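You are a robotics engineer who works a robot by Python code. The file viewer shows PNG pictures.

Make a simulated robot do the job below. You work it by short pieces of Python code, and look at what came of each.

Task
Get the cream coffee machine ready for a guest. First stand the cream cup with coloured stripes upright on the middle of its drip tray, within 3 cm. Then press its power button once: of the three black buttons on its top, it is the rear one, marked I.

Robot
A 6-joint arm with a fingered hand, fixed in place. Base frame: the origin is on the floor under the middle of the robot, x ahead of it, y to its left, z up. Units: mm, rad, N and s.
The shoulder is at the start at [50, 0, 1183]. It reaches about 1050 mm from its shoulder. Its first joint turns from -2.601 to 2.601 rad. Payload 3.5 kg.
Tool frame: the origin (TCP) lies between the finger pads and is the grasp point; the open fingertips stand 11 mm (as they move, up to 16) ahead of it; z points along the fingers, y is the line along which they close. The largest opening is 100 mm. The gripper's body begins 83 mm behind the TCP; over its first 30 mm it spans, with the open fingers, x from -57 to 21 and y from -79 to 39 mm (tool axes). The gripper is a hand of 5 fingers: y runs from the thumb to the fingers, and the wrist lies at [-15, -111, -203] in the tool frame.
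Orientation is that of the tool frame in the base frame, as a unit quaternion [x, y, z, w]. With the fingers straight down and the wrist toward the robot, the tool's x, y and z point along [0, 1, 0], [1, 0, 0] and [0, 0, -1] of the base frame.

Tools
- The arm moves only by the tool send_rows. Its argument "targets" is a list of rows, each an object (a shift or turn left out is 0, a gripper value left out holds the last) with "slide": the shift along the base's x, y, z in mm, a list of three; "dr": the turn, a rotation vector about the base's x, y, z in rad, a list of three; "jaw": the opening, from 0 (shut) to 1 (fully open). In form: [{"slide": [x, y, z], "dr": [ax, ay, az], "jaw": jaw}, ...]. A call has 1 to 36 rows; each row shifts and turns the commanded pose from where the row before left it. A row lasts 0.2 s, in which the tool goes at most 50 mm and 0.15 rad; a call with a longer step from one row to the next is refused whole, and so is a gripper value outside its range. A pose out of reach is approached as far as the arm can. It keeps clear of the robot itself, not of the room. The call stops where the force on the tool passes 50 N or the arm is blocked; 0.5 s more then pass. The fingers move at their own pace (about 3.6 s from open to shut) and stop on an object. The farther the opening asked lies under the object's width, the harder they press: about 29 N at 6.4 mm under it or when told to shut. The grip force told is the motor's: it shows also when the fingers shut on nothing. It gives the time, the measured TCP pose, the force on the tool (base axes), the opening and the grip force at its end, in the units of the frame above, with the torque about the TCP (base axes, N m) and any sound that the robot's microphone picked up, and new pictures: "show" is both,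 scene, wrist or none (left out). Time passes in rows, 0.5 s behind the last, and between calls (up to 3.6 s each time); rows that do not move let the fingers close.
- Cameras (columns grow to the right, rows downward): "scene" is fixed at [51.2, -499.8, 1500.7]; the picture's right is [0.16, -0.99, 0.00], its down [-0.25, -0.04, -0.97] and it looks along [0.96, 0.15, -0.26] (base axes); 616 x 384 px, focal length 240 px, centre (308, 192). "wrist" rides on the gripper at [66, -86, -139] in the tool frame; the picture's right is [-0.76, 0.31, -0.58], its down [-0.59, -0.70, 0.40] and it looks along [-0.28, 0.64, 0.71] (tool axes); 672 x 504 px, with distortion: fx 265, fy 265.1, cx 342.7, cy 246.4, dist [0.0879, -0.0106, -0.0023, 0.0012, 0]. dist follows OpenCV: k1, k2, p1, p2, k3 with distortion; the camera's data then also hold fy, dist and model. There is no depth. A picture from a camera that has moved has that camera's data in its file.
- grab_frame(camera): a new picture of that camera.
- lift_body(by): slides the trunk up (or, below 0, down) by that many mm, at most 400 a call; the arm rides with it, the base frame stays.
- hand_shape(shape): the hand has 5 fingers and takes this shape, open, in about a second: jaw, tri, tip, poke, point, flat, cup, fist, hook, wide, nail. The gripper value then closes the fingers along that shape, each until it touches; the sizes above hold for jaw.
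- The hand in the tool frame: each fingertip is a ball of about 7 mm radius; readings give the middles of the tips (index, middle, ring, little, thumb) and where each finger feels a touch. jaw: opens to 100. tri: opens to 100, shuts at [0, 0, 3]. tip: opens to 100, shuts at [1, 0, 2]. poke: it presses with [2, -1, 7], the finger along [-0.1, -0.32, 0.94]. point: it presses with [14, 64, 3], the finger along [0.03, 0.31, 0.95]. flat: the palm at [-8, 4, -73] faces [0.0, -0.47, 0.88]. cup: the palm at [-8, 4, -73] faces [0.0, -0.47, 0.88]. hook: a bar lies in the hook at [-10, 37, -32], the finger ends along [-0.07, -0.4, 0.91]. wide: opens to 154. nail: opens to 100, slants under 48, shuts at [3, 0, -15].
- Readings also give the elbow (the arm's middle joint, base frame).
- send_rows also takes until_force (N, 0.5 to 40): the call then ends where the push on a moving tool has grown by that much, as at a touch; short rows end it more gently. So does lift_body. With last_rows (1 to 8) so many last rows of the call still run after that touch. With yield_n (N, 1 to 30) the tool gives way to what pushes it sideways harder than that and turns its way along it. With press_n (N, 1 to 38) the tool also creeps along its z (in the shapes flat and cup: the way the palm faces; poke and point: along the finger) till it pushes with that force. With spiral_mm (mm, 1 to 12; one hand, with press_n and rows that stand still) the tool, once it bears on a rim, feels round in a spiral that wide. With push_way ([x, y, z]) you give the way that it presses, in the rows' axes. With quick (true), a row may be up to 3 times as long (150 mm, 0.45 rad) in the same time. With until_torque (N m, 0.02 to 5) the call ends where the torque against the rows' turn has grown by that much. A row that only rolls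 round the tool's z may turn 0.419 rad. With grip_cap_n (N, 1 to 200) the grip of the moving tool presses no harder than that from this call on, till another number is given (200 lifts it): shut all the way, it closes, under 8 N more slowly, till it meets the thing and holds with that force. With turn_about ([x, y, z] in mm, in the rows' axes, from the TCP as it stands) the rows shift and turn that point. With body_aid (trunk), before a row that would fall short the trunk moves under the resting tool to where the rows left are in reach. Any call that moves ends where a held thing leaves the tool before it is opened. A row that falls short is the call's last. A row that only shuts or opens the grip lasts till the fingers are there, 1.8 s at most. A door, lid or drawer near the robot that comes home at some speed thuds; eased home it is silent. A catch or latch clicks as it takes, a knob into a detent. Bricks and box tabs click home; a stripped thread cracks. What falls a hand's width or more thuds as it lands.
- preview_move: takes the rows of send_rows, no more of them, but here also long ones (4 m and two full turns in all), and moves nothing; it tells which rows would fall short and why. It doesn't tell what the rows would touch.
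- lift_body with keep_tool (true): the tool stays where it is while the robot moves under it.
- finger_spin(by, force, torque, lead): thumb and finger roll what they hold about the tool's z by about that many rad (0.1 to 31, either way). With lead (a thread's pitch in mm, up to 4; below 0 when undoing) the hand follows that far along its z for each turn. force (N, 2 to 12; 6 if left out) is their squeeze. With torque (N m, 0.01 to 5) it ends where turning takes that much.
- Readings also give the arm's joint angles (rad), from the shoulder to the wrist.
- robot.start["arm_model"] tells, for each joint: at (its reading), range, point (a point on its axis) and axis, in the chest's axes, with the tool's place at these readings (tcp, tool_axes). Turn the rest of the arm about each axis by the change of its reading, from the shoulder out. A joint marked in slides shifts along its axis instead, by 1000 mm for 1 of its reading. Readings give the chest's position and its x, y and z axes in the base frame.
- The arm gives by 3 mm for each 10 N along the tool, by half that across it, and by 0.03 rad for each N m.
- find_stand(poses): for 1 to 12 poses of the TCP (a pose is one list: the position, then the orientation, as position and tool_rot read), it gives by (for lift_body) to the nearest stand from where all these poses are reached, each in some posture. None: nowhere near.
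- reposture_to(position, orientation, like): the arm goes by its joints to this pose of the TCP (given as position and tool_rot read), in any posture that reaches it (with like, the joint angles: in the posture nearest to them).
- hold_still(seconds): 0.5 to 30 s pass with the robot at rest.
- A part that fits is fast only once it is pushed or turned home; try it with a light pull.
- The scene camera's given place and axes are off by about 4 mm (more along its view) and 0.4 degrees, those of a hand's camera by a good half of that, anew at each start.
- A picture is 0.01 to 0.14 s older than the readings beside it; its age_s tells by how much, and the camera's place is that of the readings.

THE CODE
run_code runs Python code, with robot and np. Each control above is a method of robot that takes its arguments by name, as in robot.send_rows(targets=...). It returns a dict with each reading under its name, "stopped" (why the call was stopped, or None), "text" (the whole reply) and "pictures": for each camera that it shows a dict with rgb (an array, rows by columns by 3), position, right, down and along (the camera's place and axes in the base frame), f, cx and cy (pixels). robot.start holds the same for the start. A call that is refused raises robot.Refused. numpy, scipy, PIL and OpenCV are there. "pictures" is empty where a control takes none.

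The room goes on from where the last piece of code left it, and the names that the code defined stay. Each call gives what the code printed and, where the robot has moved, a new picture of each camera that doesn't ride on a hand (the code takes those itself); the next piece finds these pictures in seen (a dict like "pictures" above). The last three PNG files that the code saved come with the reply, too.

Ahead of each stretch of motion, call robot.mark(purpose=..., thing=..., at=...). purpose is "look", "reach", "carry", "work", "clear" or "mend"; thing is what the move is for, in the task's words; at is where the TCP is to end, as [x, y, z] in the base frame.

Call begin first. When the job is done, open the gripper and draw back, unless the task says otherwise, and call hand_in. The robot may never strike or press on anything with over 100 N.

Request:
begin()

```text
The code runs in /workdir/runs/start0.
time: 0.0
position: [521.6, 331.8, 1190.7]
tool_rot: [0.707, 0.707, 0.0, 0.001]
wrist_force: [0.2, 0.6, -0.2]
moment: [0.02, 0.0, -0.02]
opening: 99.9
grip_force: 0.0
shape: jaw
fingertips: [[6.5, 54.9, -0.2], [-11.5, 56.6, 3.7], [-28.1, 57.2, -0.3], [-42.9, 52.6, -20.3], [0.7, -58.1, 2.7]]
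joint angles: [-0.714, 1.984, 0.0, 0.044, -0.407, -1.475, 0.646]
elbow: [343.4, 255.1, 1354.4]
trunk travel left (down, up): [-678.0, 32.0]
chest position: [-1.0, 1.7, 1182.2]
chest axes: [[1.0, -0.0002, 0.001], [0.0002, 1.0, -0.0014], [-0.001, 0.0014, 1.0]]
at 0 s; pictures: scene
```

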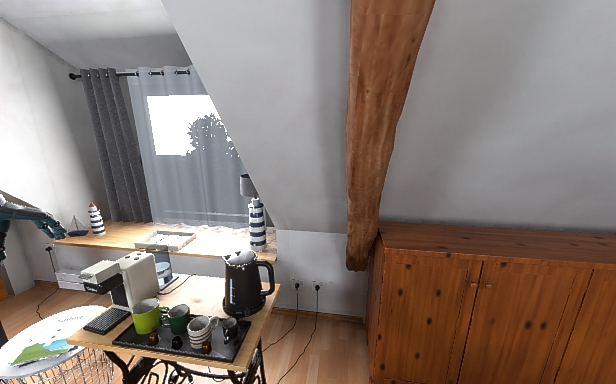

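```python
from PIL import Image
import json
print({k:v for k,v in robot.start.items() if k not in('pictures',)})
s=robot.grab_frame(camera='scene'); w=robot.grab_frame(camera='wrist')
S=s['pictures']['scene']; W=w['pictures']['wrist']
print({k:v for k,v in S.items() if k!='rgb'});print({k:v for k,v in W.items() if k!='rgb'})
Image.fromarray(S['rgb']).crop((50,220,300,384)).resize((1500,984),Image.LANCZOS).save('s.png')
Image.fromarray(W['rgb']).resize((1344,1008),Image.LANCZOS).save('w.png')
```

```text
{'stopped': None, 'text': 'time: 0.0\nposition: [521.6, 331.8, 1190.7]\ntool_rot: [0.707, 0.707, 0.0, 0.001]\nwrist_force: [0.2, 0.6, -0.2]\nmoment: [0.02, 0.0, -0.02]\nopening: 99.9\ngrip_force: 0.0\nshape: jaw\nfingertips: [[6.5, 54.9, -0.2], [-11.5, 56.6, 3.7], [-28.1, 57.2, -0.3], [-42.9, 52.6, -20.3], [0.7, -58.1, 2.7]]\njoint angles: [-0.714, 1.984, 0.0, 0.044, -0.407, -1.475, 0.646]\nelbow: [343.4, 255.1, 1354.4]\ntrunk travel left (down, up): [-678.0, 32.0]\nchest position: [-1.0, 1.7, 1182.2]\nchest axes: [[1.0, -0.0002, 0.001], [0.0002, 1.0, -0.0014], [-0.001, 0.0014, 1.0]]', 'time': 0.0, 'position': [521.6, 331.8, 1190.7], 'tool_rot': [0.707, 0.707, 0.0, 0.001], 'wrist_force': [0.2, 0.6, -0.2], 'moment': [0.02, 0.0, -0.02], 'opening': 99.9, 'grip_force': 0.0, 'shape': 'jaw', 'fingertips': [[6.5, 54.9, -0.2], [-11.5, 56.6, 3.7], [-28.1, 57.2, -0.3], [-42.9, 52.6, -20.3], [0.7, -58.1, 2.7]], 'joint angles': [-0.714, 1.984, 0.0, 0.044, -0.407, -1.475, 0.646], 'elbow': [343.4, 255.1, 1354.4], 'trunk travel left (down, up)': [-678.0, 32.0], 'chest position': [-1.0, 1.7, 1182.2], 'chest axes': [[1.0, -0.0002, 0.001], [0.0002, 1.0, -0.0014], [-0.001, 0.0014, 1.0]], 'arm_model': {'at': [-0.71349, 1.98479, 0.0, 0.04398, -0.40666, -1.47533, 0.6463], 'range': [[-2.56563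, 2.56563], [0.66323, 2.40855], [0.0, 0.0], [0.0, 0.33161], [-2.86234, 2.86234], [-2.00713, 2.00713], [-3.00197, 3.00197]], 'point': [[51.1, -1.4, -129.7], [51.2, -1.6, 0.3], [300.5, 213.9, 145.1], [344.9, 252.2, 170.9], [344.9, 252.2, 170.9], [414.1, 312.1, 211.2], [453.2, 312.2, 159.2]], 'axis': [[-0.001, 0.0014, -1.0], [0.6545, -0.7561, -0.0017], [0.0, 0.0, 0.0], [0.6926, 0.5986, 0.4025], [0.6926, 0.5986, 0.4025], [0.4812, -0.7991, 0.3605], [0.601, 0.0013, -0.7993]], 'slides': [False, False, False, True, False, False, False], 'tcp': [525.1, 327.4, 8.1], 'tool_axes': [[0.0002, 1.0, 0.0017], [1.0, -0.0002, -0.001], [-0.001, 0.0017, -1.0]]}}
{'position': array([  51.2, -499.8, 1500.7]), 'right': array([ 0.1554, -0.9879,  0.    ]), 'down': array([-0.2523, -0.0397, -0.9668]), 'along': array([ 0.9551,  0.1502, -0.2554]), 'f': 239.6, 'cx': 308.0, 'cy': 192.0, 'age_s': 0.11}
{'position': array([ 436.2,  396.9, 1329.7]), 'right': array([ 0.3072, -0.7566,  0.5773]), 'down': array([-0.7032, -0.5893, -0.398 ]), 'along': array([ 0.6413, -0.2836, -0.713 ]), 'f': 265.0, 'cx': 342.7, 'cy': 246.4, 'fy': 265.1, 'dist': array([ 0.0879, -0.0106, -0.0023,  0.0012,  0.    ]), 'model': 'radial', 'age_s': 0.027}
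at 0 s; pictures: s.png, w.png
```

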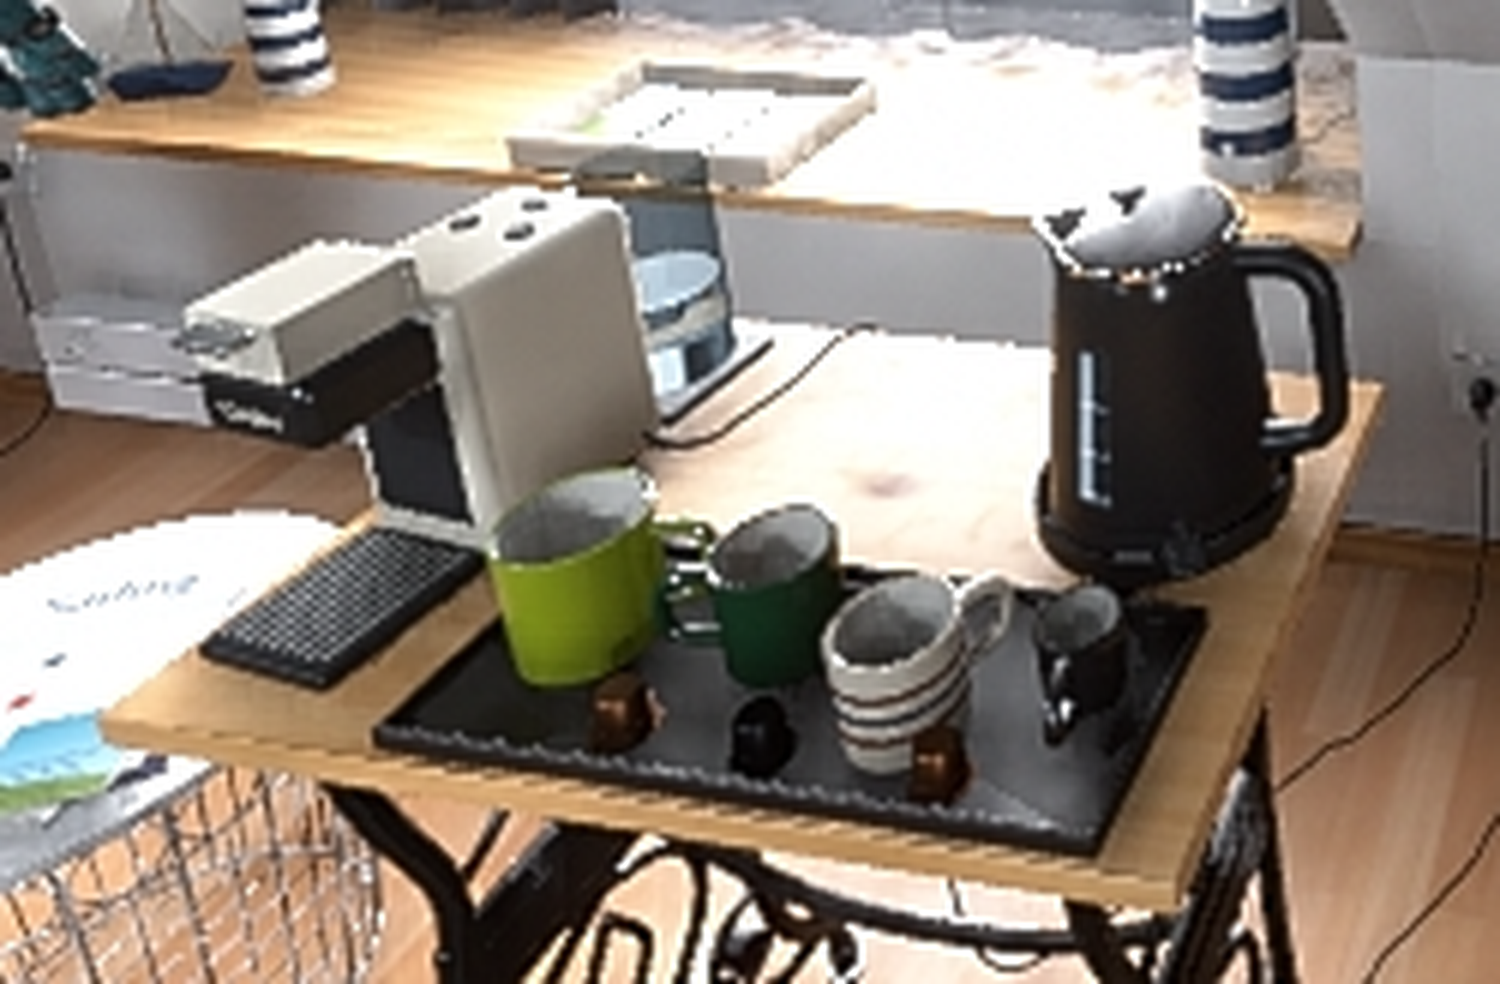

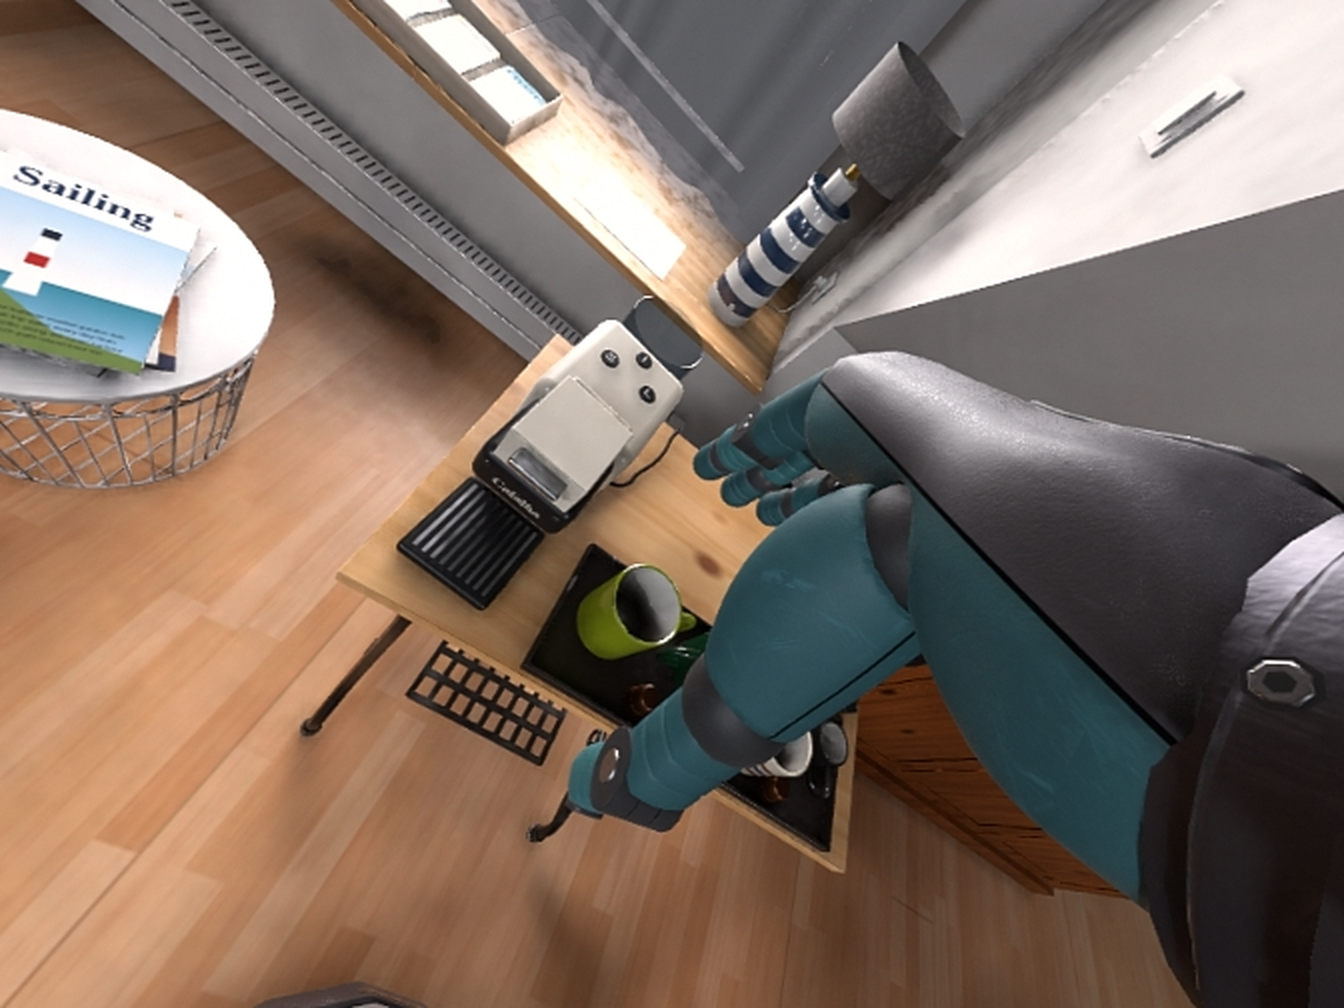

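```python
import cv2
from PIL import ImageDraw
from scipy.spatial.transform import Rotation as Rot
def ray(C,u,v):
    if 'dist' in C:
        K=np.array([[C['f'],0,C['cx']],[0,C['fy'],C['cy']],[0,0,1]])
        x,y=cv2.undistortPointsIter(np.array([[[u,v]]],float),K,np.array(C['dist'],float),None,None,(3,100,1e-9))[0,0]
    else: x,y=(u-C['cx'])/C['f'],(v-C['cy'])/C['f']
    d=C['along']+x*C['right']+y*C['down']
    return np.array(C['position'],float),d/np.linalg.norm(d)
def proj(C,P):
    P=np.atleast_2d(P)-C['position']
    X=np.stack([P@C['right'],P@C['down'],P@C['along']],1)
    if 'dist' in C:
        K=np.array([[C['f'],0,C['cx']],[0,C['fy'],C['cy']],[0,0,1]])
        return cv2.projectPoints(X.astype(float),np.zeros(3),np.zeros(3),K,np.array(C['dist'],float))[0][:,0]
    return X[:,:2]/X[:,2:]*C['f']+[C['cx'],C['cy']]
def tri(*obs):
    A=np.zeros((3,3));b=np.zeros(3);rs=[ray(C,u,v) for C,u,v in obs]
    for o,d in rs:
        M=np.eye(3)-np.outer(d,d);A+=M;b+=M@o
    P=np.linalg.solve(A,b)
    return P.round(1),[round(float(np.linalg.norm(np.cross(P-o,d))),1) for o,d in rs]
def onz(C,u,v,z):
    o,d=ray(C,u,v);return (o+d*(z-o[2])/d[2]).round(1)
def zoom(C,box,k,name,pts=None,step=10,gamma=1):
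    x0,y0,x1,y1=box
    a=(255*(C['rgb']/255.)**gamma).astype(np.uint8)
    im=Image.fromarray(a).crop(box).resize(((x1-x0)*k,(y1-y0)*k),Image.BICUBIC)
    d=ImageDraw.Draw(im)
    for x in range((x0//step+1)*step,x1,step):
        X=(x-x0+.5)*k;d.line([X,0,X,8],fill='red');d.text((X+2,8),str(x),fill='red')
    for y in range((y0//step+1)*step,y1,step):
        Y=(y-y0+.5)*k;d.line([0,Y,8,Y],fill='red');d.text((10,Y-4),str(y),fill='red')
    if pts is not None:
        for u,v in proj(C,np.array(pts,float)):
            X=(u-x0+.5)*k;Y=(v-y0+.5)*k;d.ellipse([X-1.5,Y-1.5,X+1.5,Y+1.5],fill='magenta')
    im.save(name)
def avg(cam,n=8):
    fs=[robot.grab_frame(camera=cam)['pictures'][cam] for i in range(n)]
    C=dict(fs[-1]);C['rgb']=np.mean([f['rgb'] for f in fs],0).round().astype(np.uint8);return C
S0=avg('scene',3);W0=avg('wrist',3)
zoom(S0,(60,240,180,350),10,'s1.png',gamma=.8)
zoom(S0,(150,290,270,380),10,'s2.png',gamma=.8)
zoom(W0,(160,140,370,340),6,'w1.png',gamma=.8)
```

```text
at 0 s; pictures: s1.png, s2.png, w1.png
```

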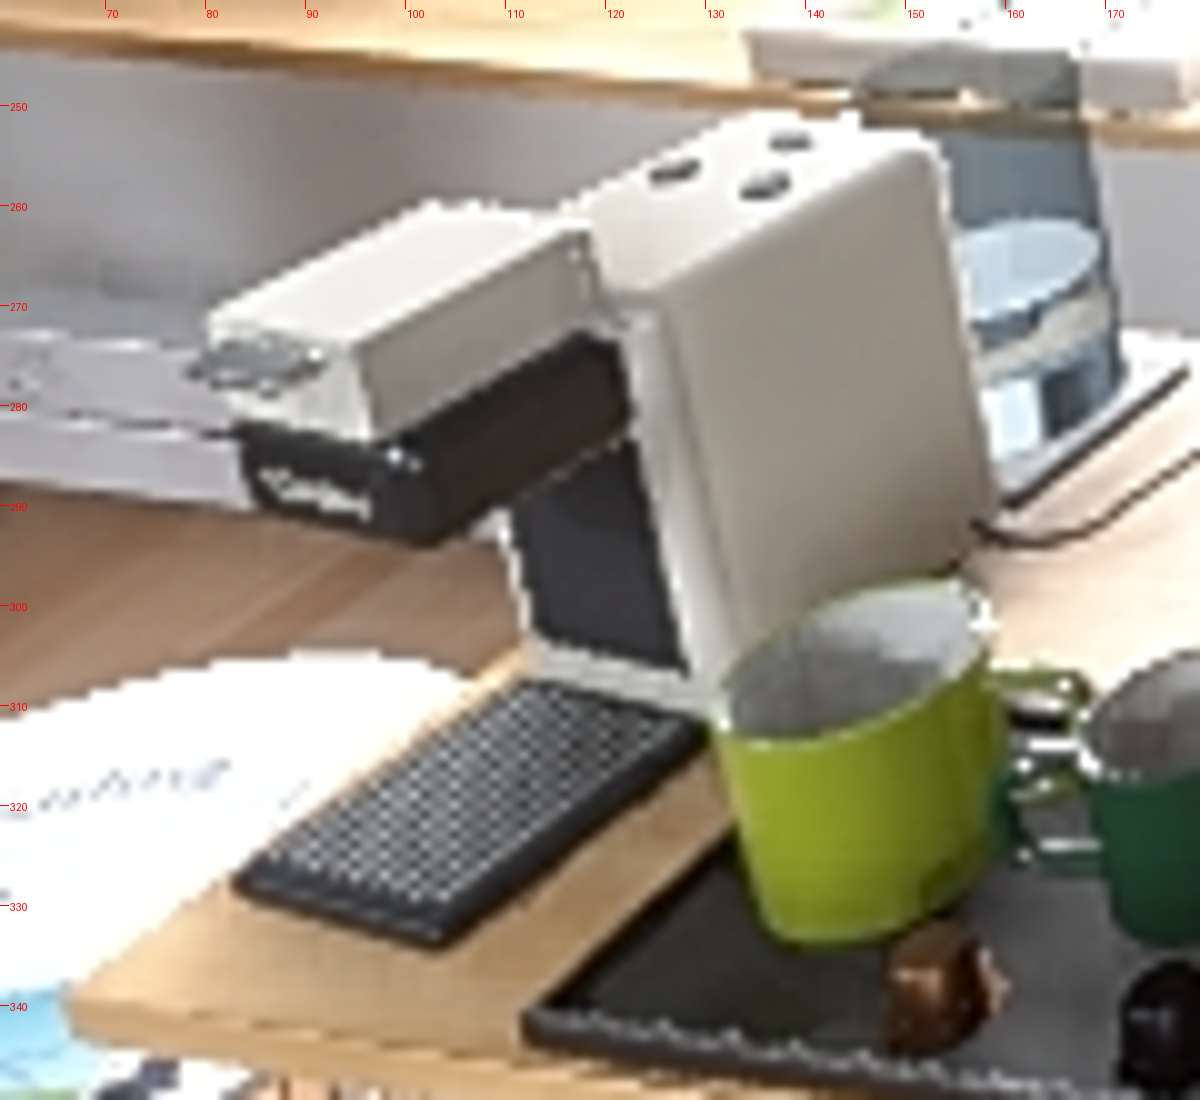

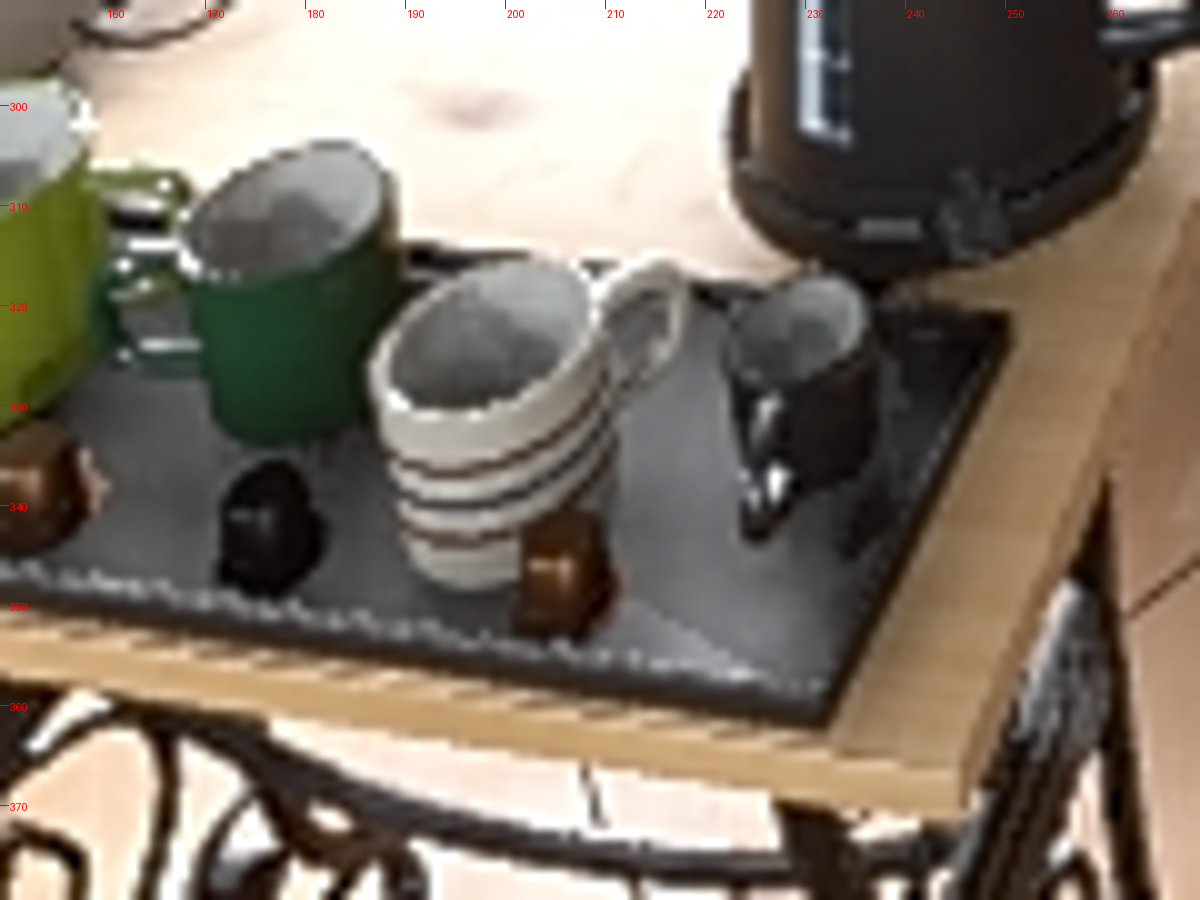

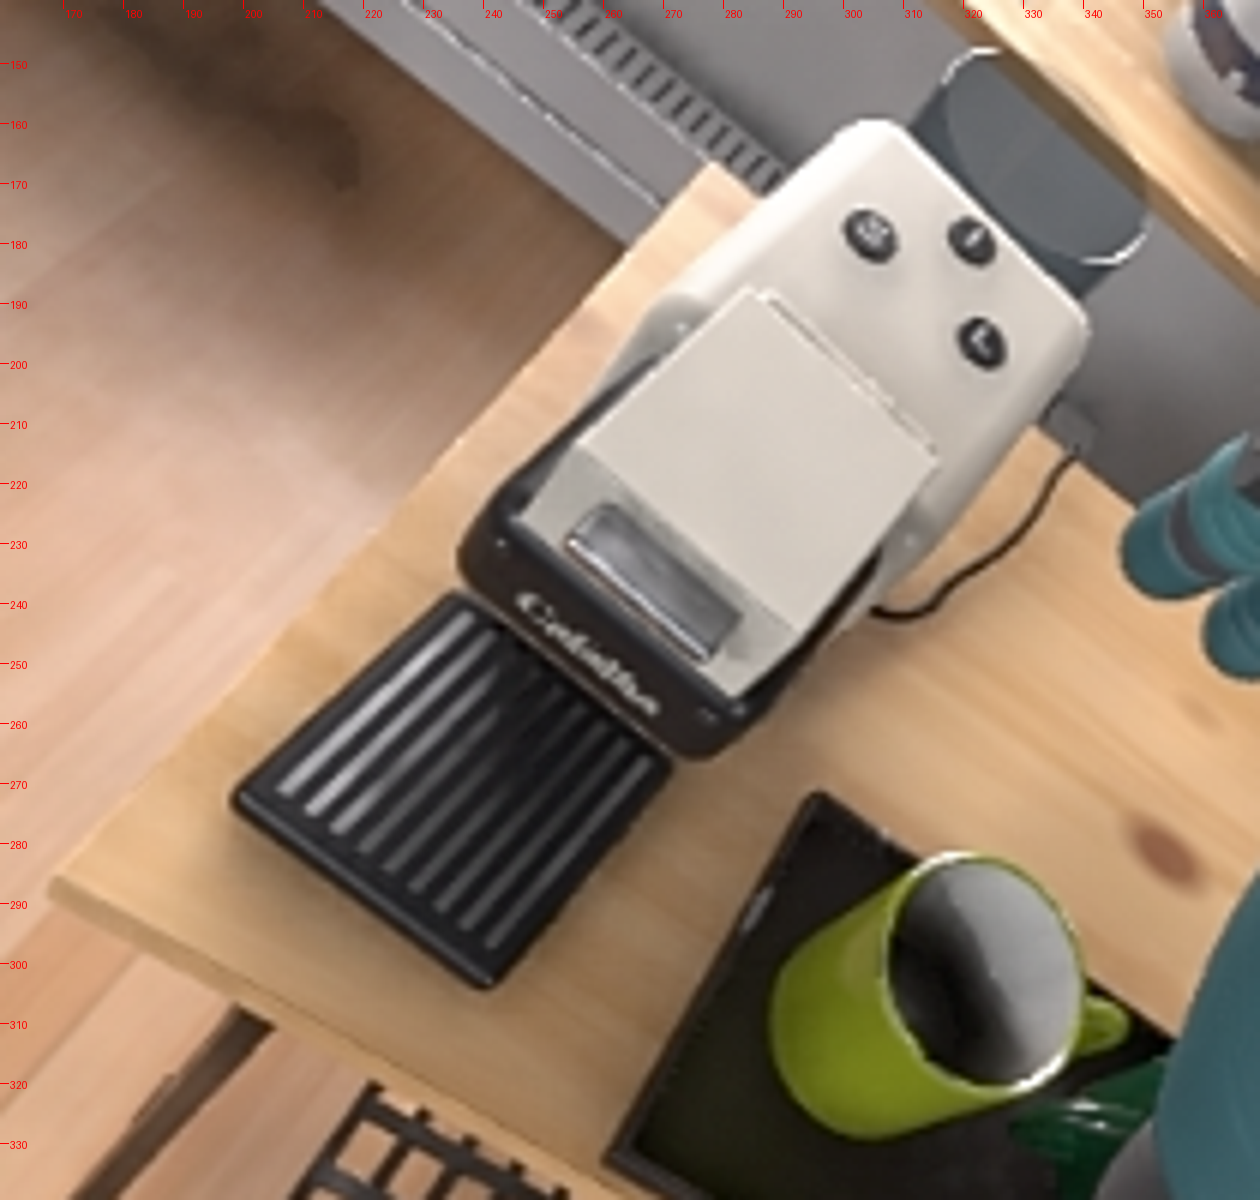

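```python
def sp(X,Y):return (S0,60+X/10-.5,240+Y/10-.5)
def sp2(X,Y):return (S0,150+X/10-.5,290+Y/10-.5)
def wp(X,Y):return (W0,160+X/6-.5,140+Y/6-.5)
for n,a,b in [('btnI',sp(790,140),wp(972,239)),('btnS',sp(675,170),wp(872,234)),('btnL',sp(766,186),wp(982,342)),
 ('table FL',sp(62,1000),wp(52,878)),('lidFL',sp(208,318),wp(578,443)),('lidFR',sp(358,348),wp(797,636)),('lidBR',sp(585,222),wp(938,460)),('lidBL',sp(440,203),wp(752,288)),
 ('dripFL',sp(234,872),wp(234,795)),('dripFR',sp(435,925),wp(487,982)),('dripBL',sp(520,675),wp(455,592)),('dripBR',sp(706,718),wp(673,765)),
 ('trayFL',sp(522,1015),wp(603,1155)),('knot',sp2(475,108),wp(1162,852)),('green rim',sp(853,660),wp(985,972)),('lidFRbot',sp(372,440),wp(735,697)),('headFRbot',sp(420,545),wp(690,760)),('logo',sp(317,492),wp(587,653))]:
    print(n,*tri(a,b))
zoom(W0,(300,320,450,450),8,'w1.png',gamma=.7)
```

```text
btnI [849.1 357.6 986.3] [0.4, 0.4]
btnS [819.4 383.8 986.6] [0.4, 0.4]
btnL [815.5 337.5 985.3] [0.2, 0.2]
table FL [598.8 452.7 780.4] [3.1, 3.1]
lidFL [ 665.6  410.1 1015.1] [2.3, 2.3]
lidFR [ 660.7  343.9 1012.3] [1.5, 1.5]
lidBR [ 737.7  335.7 1013.9] [0.9, 0.9]
lidBL [ 740.6  401.1 1015.8] [0.5, 0.5]
dripFL [640.5 429.2 798. ] [2.1, 2.1]
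dripFR [631.6 334.1 797.3] [1.5, 1.5]
dripBL [741.7 418.3 799.4] [1.4, 1.4]
dripBR [732.3 322.2 800.1] [1.6, 1.6]
trayFL [605.4 271.6 793.9] [0.6, 0.6]
knot [846.7 110.1 785. ] [0.3, 0.3]
green rim [692.6 206.2 874.8] [0.9, 0.9]
lidFRbot [658.  343.6 977.9] [1.9, 1.9]
headFRbot [660.7 338.2 933.8] [2.1, 2.1]
logo [661.2 377.9 950.1] [1.6, 1.6]
at 0 s; pictures: w1.png
```

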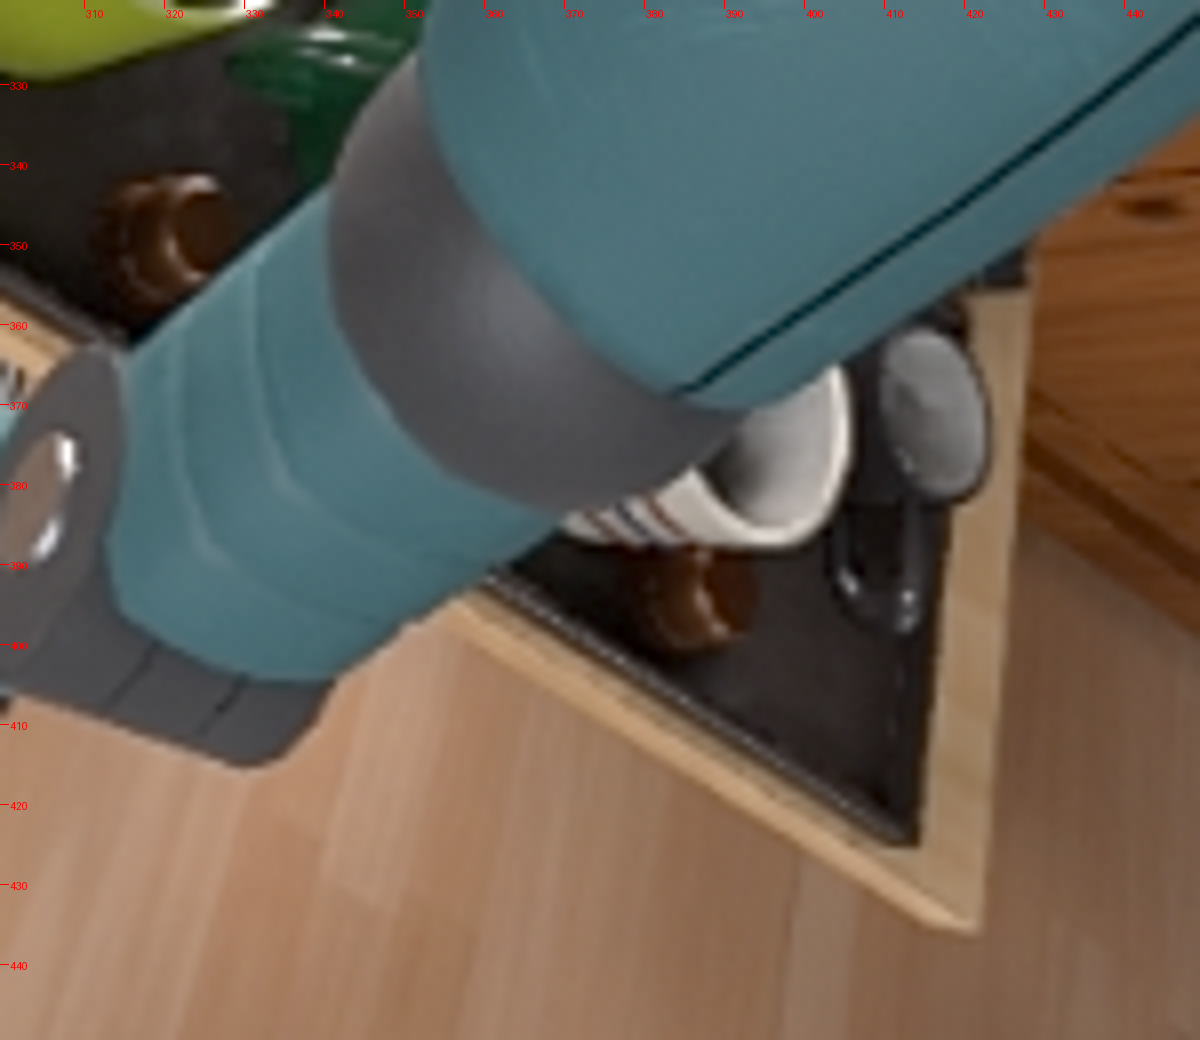

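```python
from scipy.optimize import least_squares
def wp2(X,Y):return (W0,300+X/8-.5,320+Y/8-.5)
def fitc(obs,x0):
    rs=[ray(*o) for o in obs]
    def f(p):return [np.linalg.norm((o+d*(p[2]-o[2])/d[2])[:2]-p[:2])-p[3] for o,d in rs]
    r=least_squares(f,x0);return r.x.round(1),np.round(r.fun,1)
print('cup',fitc([sp2(*p) for p in [(370,375),(385,335),(430,292),(480,268),(535,256),(585,272),(603,310),(585,355),(540,392),(480,415),(430,420),(390,405)]]+[wp2(*p) for p in [(837,365),(851,410),(847,470),(827,515),(790,543),(750,535),(715,505),(690,470)]],[640,30,860,35]))
print('blk',fitc([sp2(*p) for p in [(724,345),(760,297),(820,272),(868,300),(858,350),(790,383),(745,378)]]+[wp2(*p) for p in [(878,380),(920,325),(975,365),(992,440),(955,503),(900,460)]],[640,-30,860,35]))
print('lime',fitc([sp(*p) for p in [(718,710),(760,648),(850,595),(930,577),(988,610),(950,678),(870,725),(770,746)]]+[wp(*p) for p in [(884,940),(905,878),(960,850),(1040,882),(1087,980),(1065,1065),(1010,1095),(925,1055)]],[690,200,860,35]))
for n,a,b in [('table FR',sp2(962,772),wp2(978,925)),('trayFR',sp2(828,698),wp2(917,835)),('caps R top',sp2(563,535),wp2(725,595)),('caps L top',sp(932,950),wp2(200,228)),('blk handle',sp2(765,420),wp2(908,605))]:
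    print(n,*tri(a,b))
for z in (850,860,870):print(z,'dkgreen',onz(*sp2(288,210),z),'handle',onz(*sp2(668,268),z),onz(*sp2(605,305),z))
print('cup bottom',onz(*sp2(470,590),788),onz(*sp2(420,570),788),'caps mid',onz(*sp2(267,487),815))
print('kettle',onz(*sp2(940,160),790))
```

```text
cup (array([665.4, -23.6, 856.1,  35.5]), array([ 2.4,  1.3,  0.1, -0.8, -0. , -0.9, -0.2,  1.1,  0.9,  0.4,  1. ,
        1.1, -0.8,  1.2,  0.4, -0.3, -0.5, -1.7, -2.5, -2. ]))
blk (array([ 706. , -113.6,  833.7,   24.9]), array([ 0.7, -1. ,  1.5, -0.6,  0.7, -0.2,  0.4,  0.6, -1. ,  0.2, -0.4,
       -0.1, -0.8]))
lime (array([694.7, 205.1, 874. ,  41.8]), array([ 1.6, -1.1, -0.1,  0.8, -2. , -1. ,  0.9,  2.7, -1.7,  0.8,  1.2,
        0.3,  0.2,  0.7, -0.3, -3. ]))
table FR [ 603.9 -213.9  774.5] [0.1, 0.1]
trayFR [ 610.2 -167.9  790.1] [1.3, 1.3]
caps R top [632.6 -63.9 811. ] [0.6, 0.6]
caps L top [637.3 136.5 812. ] [1.5, 1.5]
blk handle [ 658.7 -119.9  831.2] [7.8, 7.8]
850 dkgreen [713.1  90.4 850. ] handle [708.6 -63.4 850. ] [689.1 -50.4 850. ]
860 dkgreen [702.9  81.3 860. ] handle [698.5 -70.1 860. ] [679.3 -57.3 860. ]
870 dkgreen [692.8  72.2 870. ] handle [688.4 -76.8 870. ] [669.5 -64.2 870. ]
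cup bottom [628.2 -30.5 788. ] [632.5  -9.2 788. ] caps mid [631.7  43.2 815. ]
kettle [ 842. -104.  790.]
at 0 s; pictures: none, as the robot has not moved
```

```python
from scipy.spatial.transform import Slerp
from scipy.interpolate import CubicSpline, PchipInterpolator
def ori(psi,tilt):
    p,t=np.radians([psi,tilt]);f=np.array([np.cos(p),np.sin(p),0]);u=np.array([0,0,1.])
    z=f*np.cos(t)-u*np.sin(t);x=f*np.sin(t)+u*np.cos(t)
    return Rot.from_matrix(np.stack([x,np.cross(z,x),z],1))
cur=dict(p=np.array(robot.start['position']),R=Rot.from_quat(robot.start['tool_rot']))
def plan(wps,v=35,w=.11,jaw=None,start=None,nmin=3):
    st=start or cur
    P=np.array([st['p']]+[x[0] for x in wps],float);Rs=Rot.concatenate([st['R']]+[x[1] for x in wps])
    d=[max(np.linalg.norm(P[i+1]-P[i])/v,(Rs[i+1]*Rs[i].inv()).magnitude()/w,1e-3) for i in range(len(wps))]
    T=np.r_[0,np.cumsum(d)];n=max(nmin,int(np.ceil(T[-1]))+2)
    sp_=np.minimum(1,np.minimum(np.arange(1,n+1),np.arange(n,0,-1))/3);t=np.r_[0,np.cumsum(sp_)];t=np.clip(t/t[-1]*T[-1],0,T[-1])
    pp=PchipInterpolator(T,P)(t);rr=Slerp(T,Rs)(t)
    rows=[dict(slide=(pp[i+1]-pp[i]).tolist(),dr=(rr[i+1]*rr[i].inv()).as_rotvec().tolist()) for i in range(n)]
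    if jaw is not None:
        for r_ in rows:r_['jaw']=jaw
    return rows,pp,rr
def upd(r):
    cur['p']=np.array(r['position']);cur['R']=Rot.from_quat(r['tool_rot']);print(r['text'])
def wd(pp,rr):return np.linalg.norm(pp+rr.apply([-15,-111,-203])-[50,0,1183],axis=1).round()
def camat(p,R):
    C=dict(W0);R0=Rot.from_quat(robot.start['tool_rot']);D=R*R0.inv()
    C['position']=p+D.apply(W0['position']-np.array(robot.start['position']))
    for k in('right','down','along'):C[k]=D.apply(W0[k])
    return C
for p,psi in [((630,20,940),-20),((625,10,930),-25),((630,0,920),-22),((640,20,930),-15)]:
    p=np.array(p,float);R=ori(psi,40)
    rows,pp,rr=plan([(p,R)])
    print(p,len(rows),wd(pp,rr));print(proj(camat(p,R),[[665,-24,856],[633,-64,811],[702,-67,850],[703,81,860]]).round())
    print(robot.preview_move(targets=rows)['text'])
o,d=ray(*sp(487,520));print(o+d*(376-o[1])/d[1])
zoom(S0,(75,270,135,315),20,'s1.png',pts=[[686,376,z] for z in range(800,940,10)])
```

```text
[630.  20. 940.] 21 [524. 518. 507. 491. 477. 465. 454. 446. 440. 436. 434. 434. 436. 440.
 446. 454. 463. 474. 486. 498. 507. 512.]
[[320. 315.]
 [357. 302.]
 [292. 290.]
 [259. 456.]]
would fall short: row 4, 5, 6, 7, 8, 9, 10, 11, 12, 13, 14, 15, 16, 17, 18, 19, 20 (row 4: joint 3 at its end (1 is at the shoulder); short by 8.0 mm and 0.035 rad; another posture of the arm reaches the last pose; with body_aid the robot looks for a place from which the rows are in reach)
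fingertips at the last pose, as now bent (base frame): [[617.0, -35.0, 944.0], [609.0, -34.0, 929.0], [596.0, -30.0, 918.0], [573.0, -17.0, 920.0], [654.0, 72.0, 938.0]]
[625.  10. 930.] 22 [524. 518. 507. 492. 478. 466. 455. 447. 441. 437. 435. 435. 437. 441.
 446. 454. 462. 472. 484. 496. 509. 518. 523.]
[[309. 324.]
 [346. 307.]
 [276. 299.]
 [248. 489.]]
would fall short: row 4, 5, 6, 7, 8, 9, 10, 11, 12, 13, 14, 15, 16, 17, 18, 19, 20, 21 (row 4: joint 3 at its end (1 is at the shoulder); short by 7.0 mm and 0.035 rad; another posture of the arm reaches the last pose; with body_aid the robot looks for a place from which the rows are in reach)
fingertips at the last pose, as now bent (base frame): [[608.0, -44.0, 935.0], [600.0, -43.0, 920.0], [587.0, -37.0, 909.0], [566.0, -22.0, 911.0], [654.0, 59.0, 929.0]]
[630.   0. 920.] 21 [524. 518. 506. 489. 474. 461. 451. 442. 436. 432. 430. 430. 433. 438.
 445. 454. 464. 475. 488. 502. 512. 517.]
[[312. 325.]
 [353. 308.]
 [280. 296.]
 [240. 502.]]
would fall short: row 4, 5, 6, 7, 8, 9, 10, 11, 12, 13, 14, 15, 16, 17, 18, 19, 20 (row 4: joint 3 at its end (1 is at the shoulder); short by 12.0 mm and 0.052 rad; another posture of the arm reaches the last pose; with body_aid the robot looks for a place from which the rows are in reach)
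fingertips at the last pose, as now bent (base frame): [[615.0, -55.0, 926.0], [607.0, -54.0, 910.0], [594.0, -49.0, 899.0], [572.0, -36.0, 901.0], [656.0, 50.0, 919.0]]
[640.  20. 930.] 20 [524. 518. 506. 490. 475. 462. 451. 443. 437. 433. 431. 432. 435. 441.
 448. 457. 468. 480. 493. 503. 508.]
[[331. 306.]
 [370. 296.]
 [304. 278.]
 [262. 441.]]
would fall short: row 4, 5, 6, 7, 8, 9, 10, 11, 12, 13, 14, 15, 16, 17, 18, 19, 20 (row 4: joint 3 at its end (1 is at the shoulder); short by 12.0 mm and 0.052 rad; another posture of the arm reaches the last pose; with body_aid the robot looks for a place from which the rows are in reach)
fingertips at the last pose, as now bent (base frame): [[632.0, -36.0, 934.0], [624.0, -36.0, 919.0], [611.0, -32.0, 908.0], [587.0, -22.0, 910.0], [660.0, 74.0, 928.0]]
[710.43226985 376.         899.86993639]
at 0 s; pictures: scene, s1.png
```

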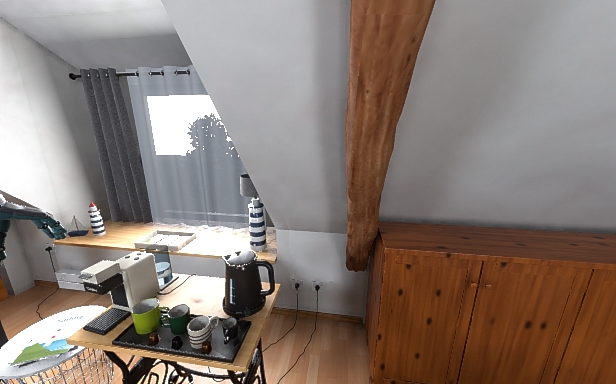

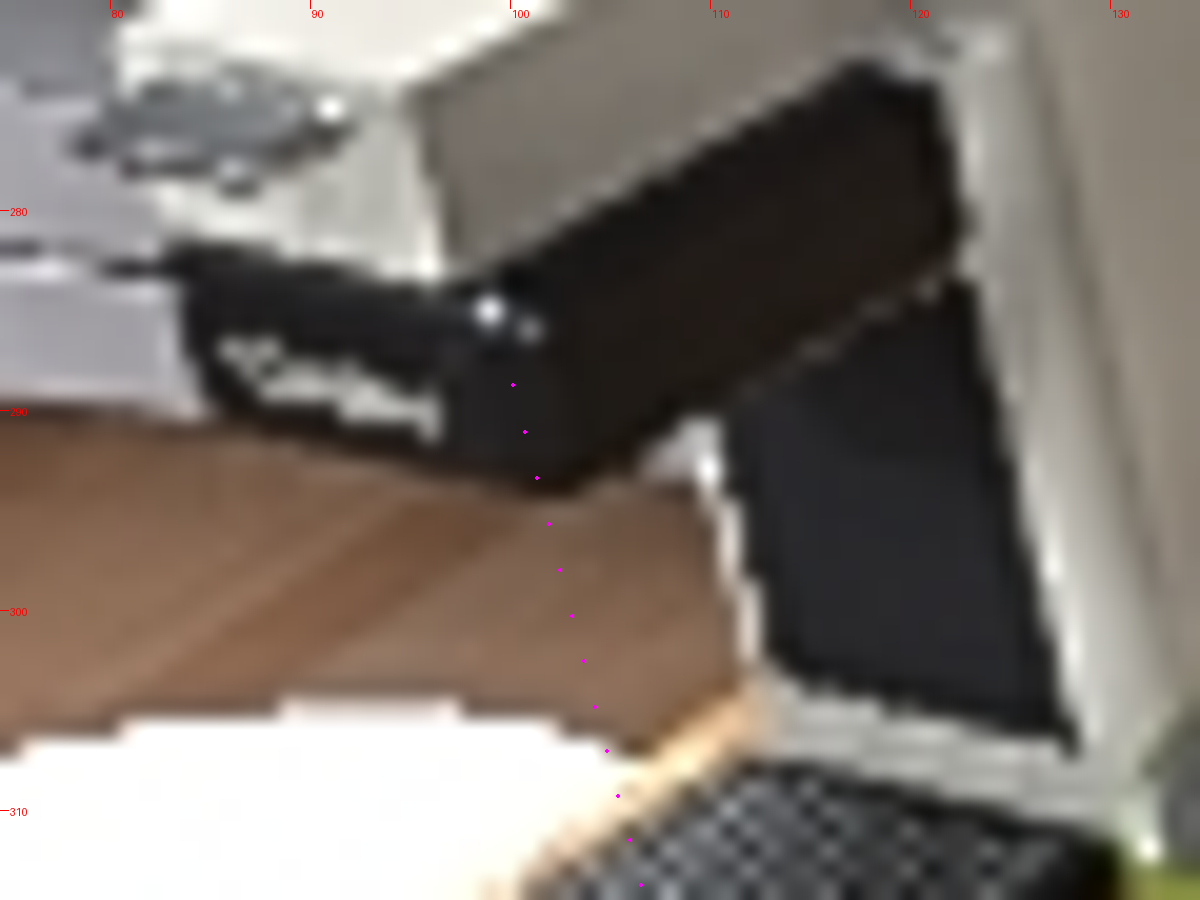

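```python
pA=np.array([632,2,922.]);RA=ori(-16,40)
Rm=Slerp([0,1],Rot.concatenate([cur['R'],RA]))(0.55)
rowsA,pp,rr=plan([((620,195,1060),Rm),(pA,RA)])
print(wd(pp,rr));print(pp.round())
print(proj(camat(pA,RA),[[665,-24,856],[633,-64,811],[702,-67,850],[703,81,860]]).round())
print(robot.preview_move(targets=rowsA)['text'])
```

```text
[524. 522. 518. 512. 507. 502. 497. 493. 490. 486. 484. 481. 479. 478.
 478. 479. 481. 484. 488. 493. 498. 500.]
[[ 522.  332. 1191.]
 [ 526.  329. 1187.]
 [ 535.  323. 1180.]
 [ 548.  314. 1169.]
 [ 561.  303. 1157.]
 [ 573.  291. 1145.]
 [ 583.  278. 1133.]
 [ 593.  264. 1120.]
 [ 602.  250. 1107.]
 [ 609.  235. 1094.]
 [ 615.  219. 1080.]
 [ 619.  202. 1066.]
 [ 621.  186. 1052.]
 [ 624.  167. 1037.]
 [ 626.  147. 1022.]
 [ 627.  126. 1007.]
 [ 629.  103.  990.]
 [ 630.   79.  974.]
 [ 631.   54.  957.]
 [ 632.   29.  940.]
 [ 632.   11.  928.]
 [ 632.    2.  922.]]
[[318. 320.]
 [361. 306.]
 [291. 289.]
 [237. 480.]]
would fall short: row 12, 14 (row 12: joint 3 at its end (1 is at the shoulder); short by 12.0 mm and 0.052 rad; another posture of the arm reaches the last pose; with body_aid the robot looks for a place from which the rows are in reach)
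fingertips at the last pose, as now bent (base frame): [[623.0, -54.0, 927.0], [615.0, -54.0, 911.0], [601.0, -50.0, 901.0], [578.0, -39.0, 903.0], [652.0, 55.0, 920.0]]
at 0 s; pictures: scene
```

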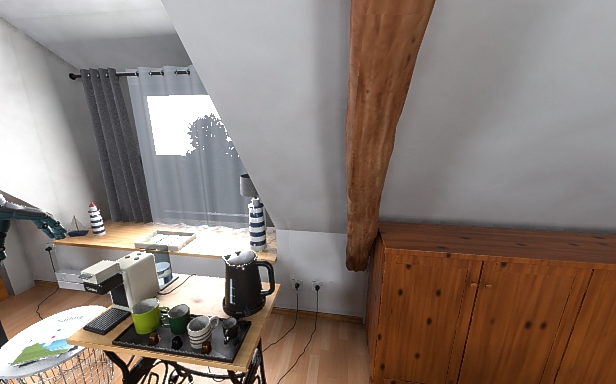

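```python
pA=np.array([634,0,920.]);RA=ori(-16,40)
rowsA,pp,rr=plan([((638,195,1060),Rm),(pA,RA)])
print(wd(pp,rr))
t=robot.preview_move(targets=rowsA)['text'];print(t)
if 'fall short' not in t or 'no row' in t.lower():
    robot.mark(purpose='reach',thing='cream cup with coloured stripes',at=[665,-24,844])
    r=robot.send_rows(targets=rowsA);upd(r)
    W1=avg('wrist',3);S1=avg('scene',3)
    zoom(W1,(0,0,672,504),2,'w.png',step=50)
    zoom(W1,(200,200,440,440),5,'w1.png',pts=[[665+35.5*np.cos(a),-24+35.5*np.sin(a),856] for a in np.arange(0,6.28,.2)])
```

```text
[524. 523. 521. 518. 515. 512. 510. 508. 506. 503. 501. 497. 493. 490.
 488. 487. 488. 489. 492. 496. 500. 502.]
every row is in reach
fingertips at the last pose, as now bent (base frame): [[625.0, -56.0, 925.0], [617.0, -56.0, 909.0], [604.0, -52.0, 899.0], [580.0, -41.0, 901.0], [654.0, 53.0, 918.0]]
time: 4.7
position: [635.7, -2.9, 921.4]
tool_rot: [0.897, -0.123, 0.419, 0.058]
wrist_force: [0.1, -0.1, 0.1]
moment: [0.03, 0.01, -0.02]
opening: 99.9
grip_force: 0.2
shape: jaw
fingertips: [[6.5, 54.9, -0.2], [-11.5, 56.6, 3.7], [-28.1, 57.2, -0.3], [-42.9, 52.6, -20.3], [0.7, -58.1, 2.7]]
joint angles: [-0.314, 1.279, 0.0, 0.023, -1.087, -1.25, 2.827]
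elbow: [417.1, 119.7, 1064.8]
joints allow a turn about the tool's z of: [0.349, -0.349]
trunk travel left (down, up): [-678.0, 32.0]
chest position: [-0.8, 1.2, 1182.2]
chest axes: [[1.0, 0.0, 0.0008], [0.0, 1.0, -0.0009], [-0.0008, 0.0009, 1.0]]
at 5 s; pictures: scene, w.png, w1.png
```

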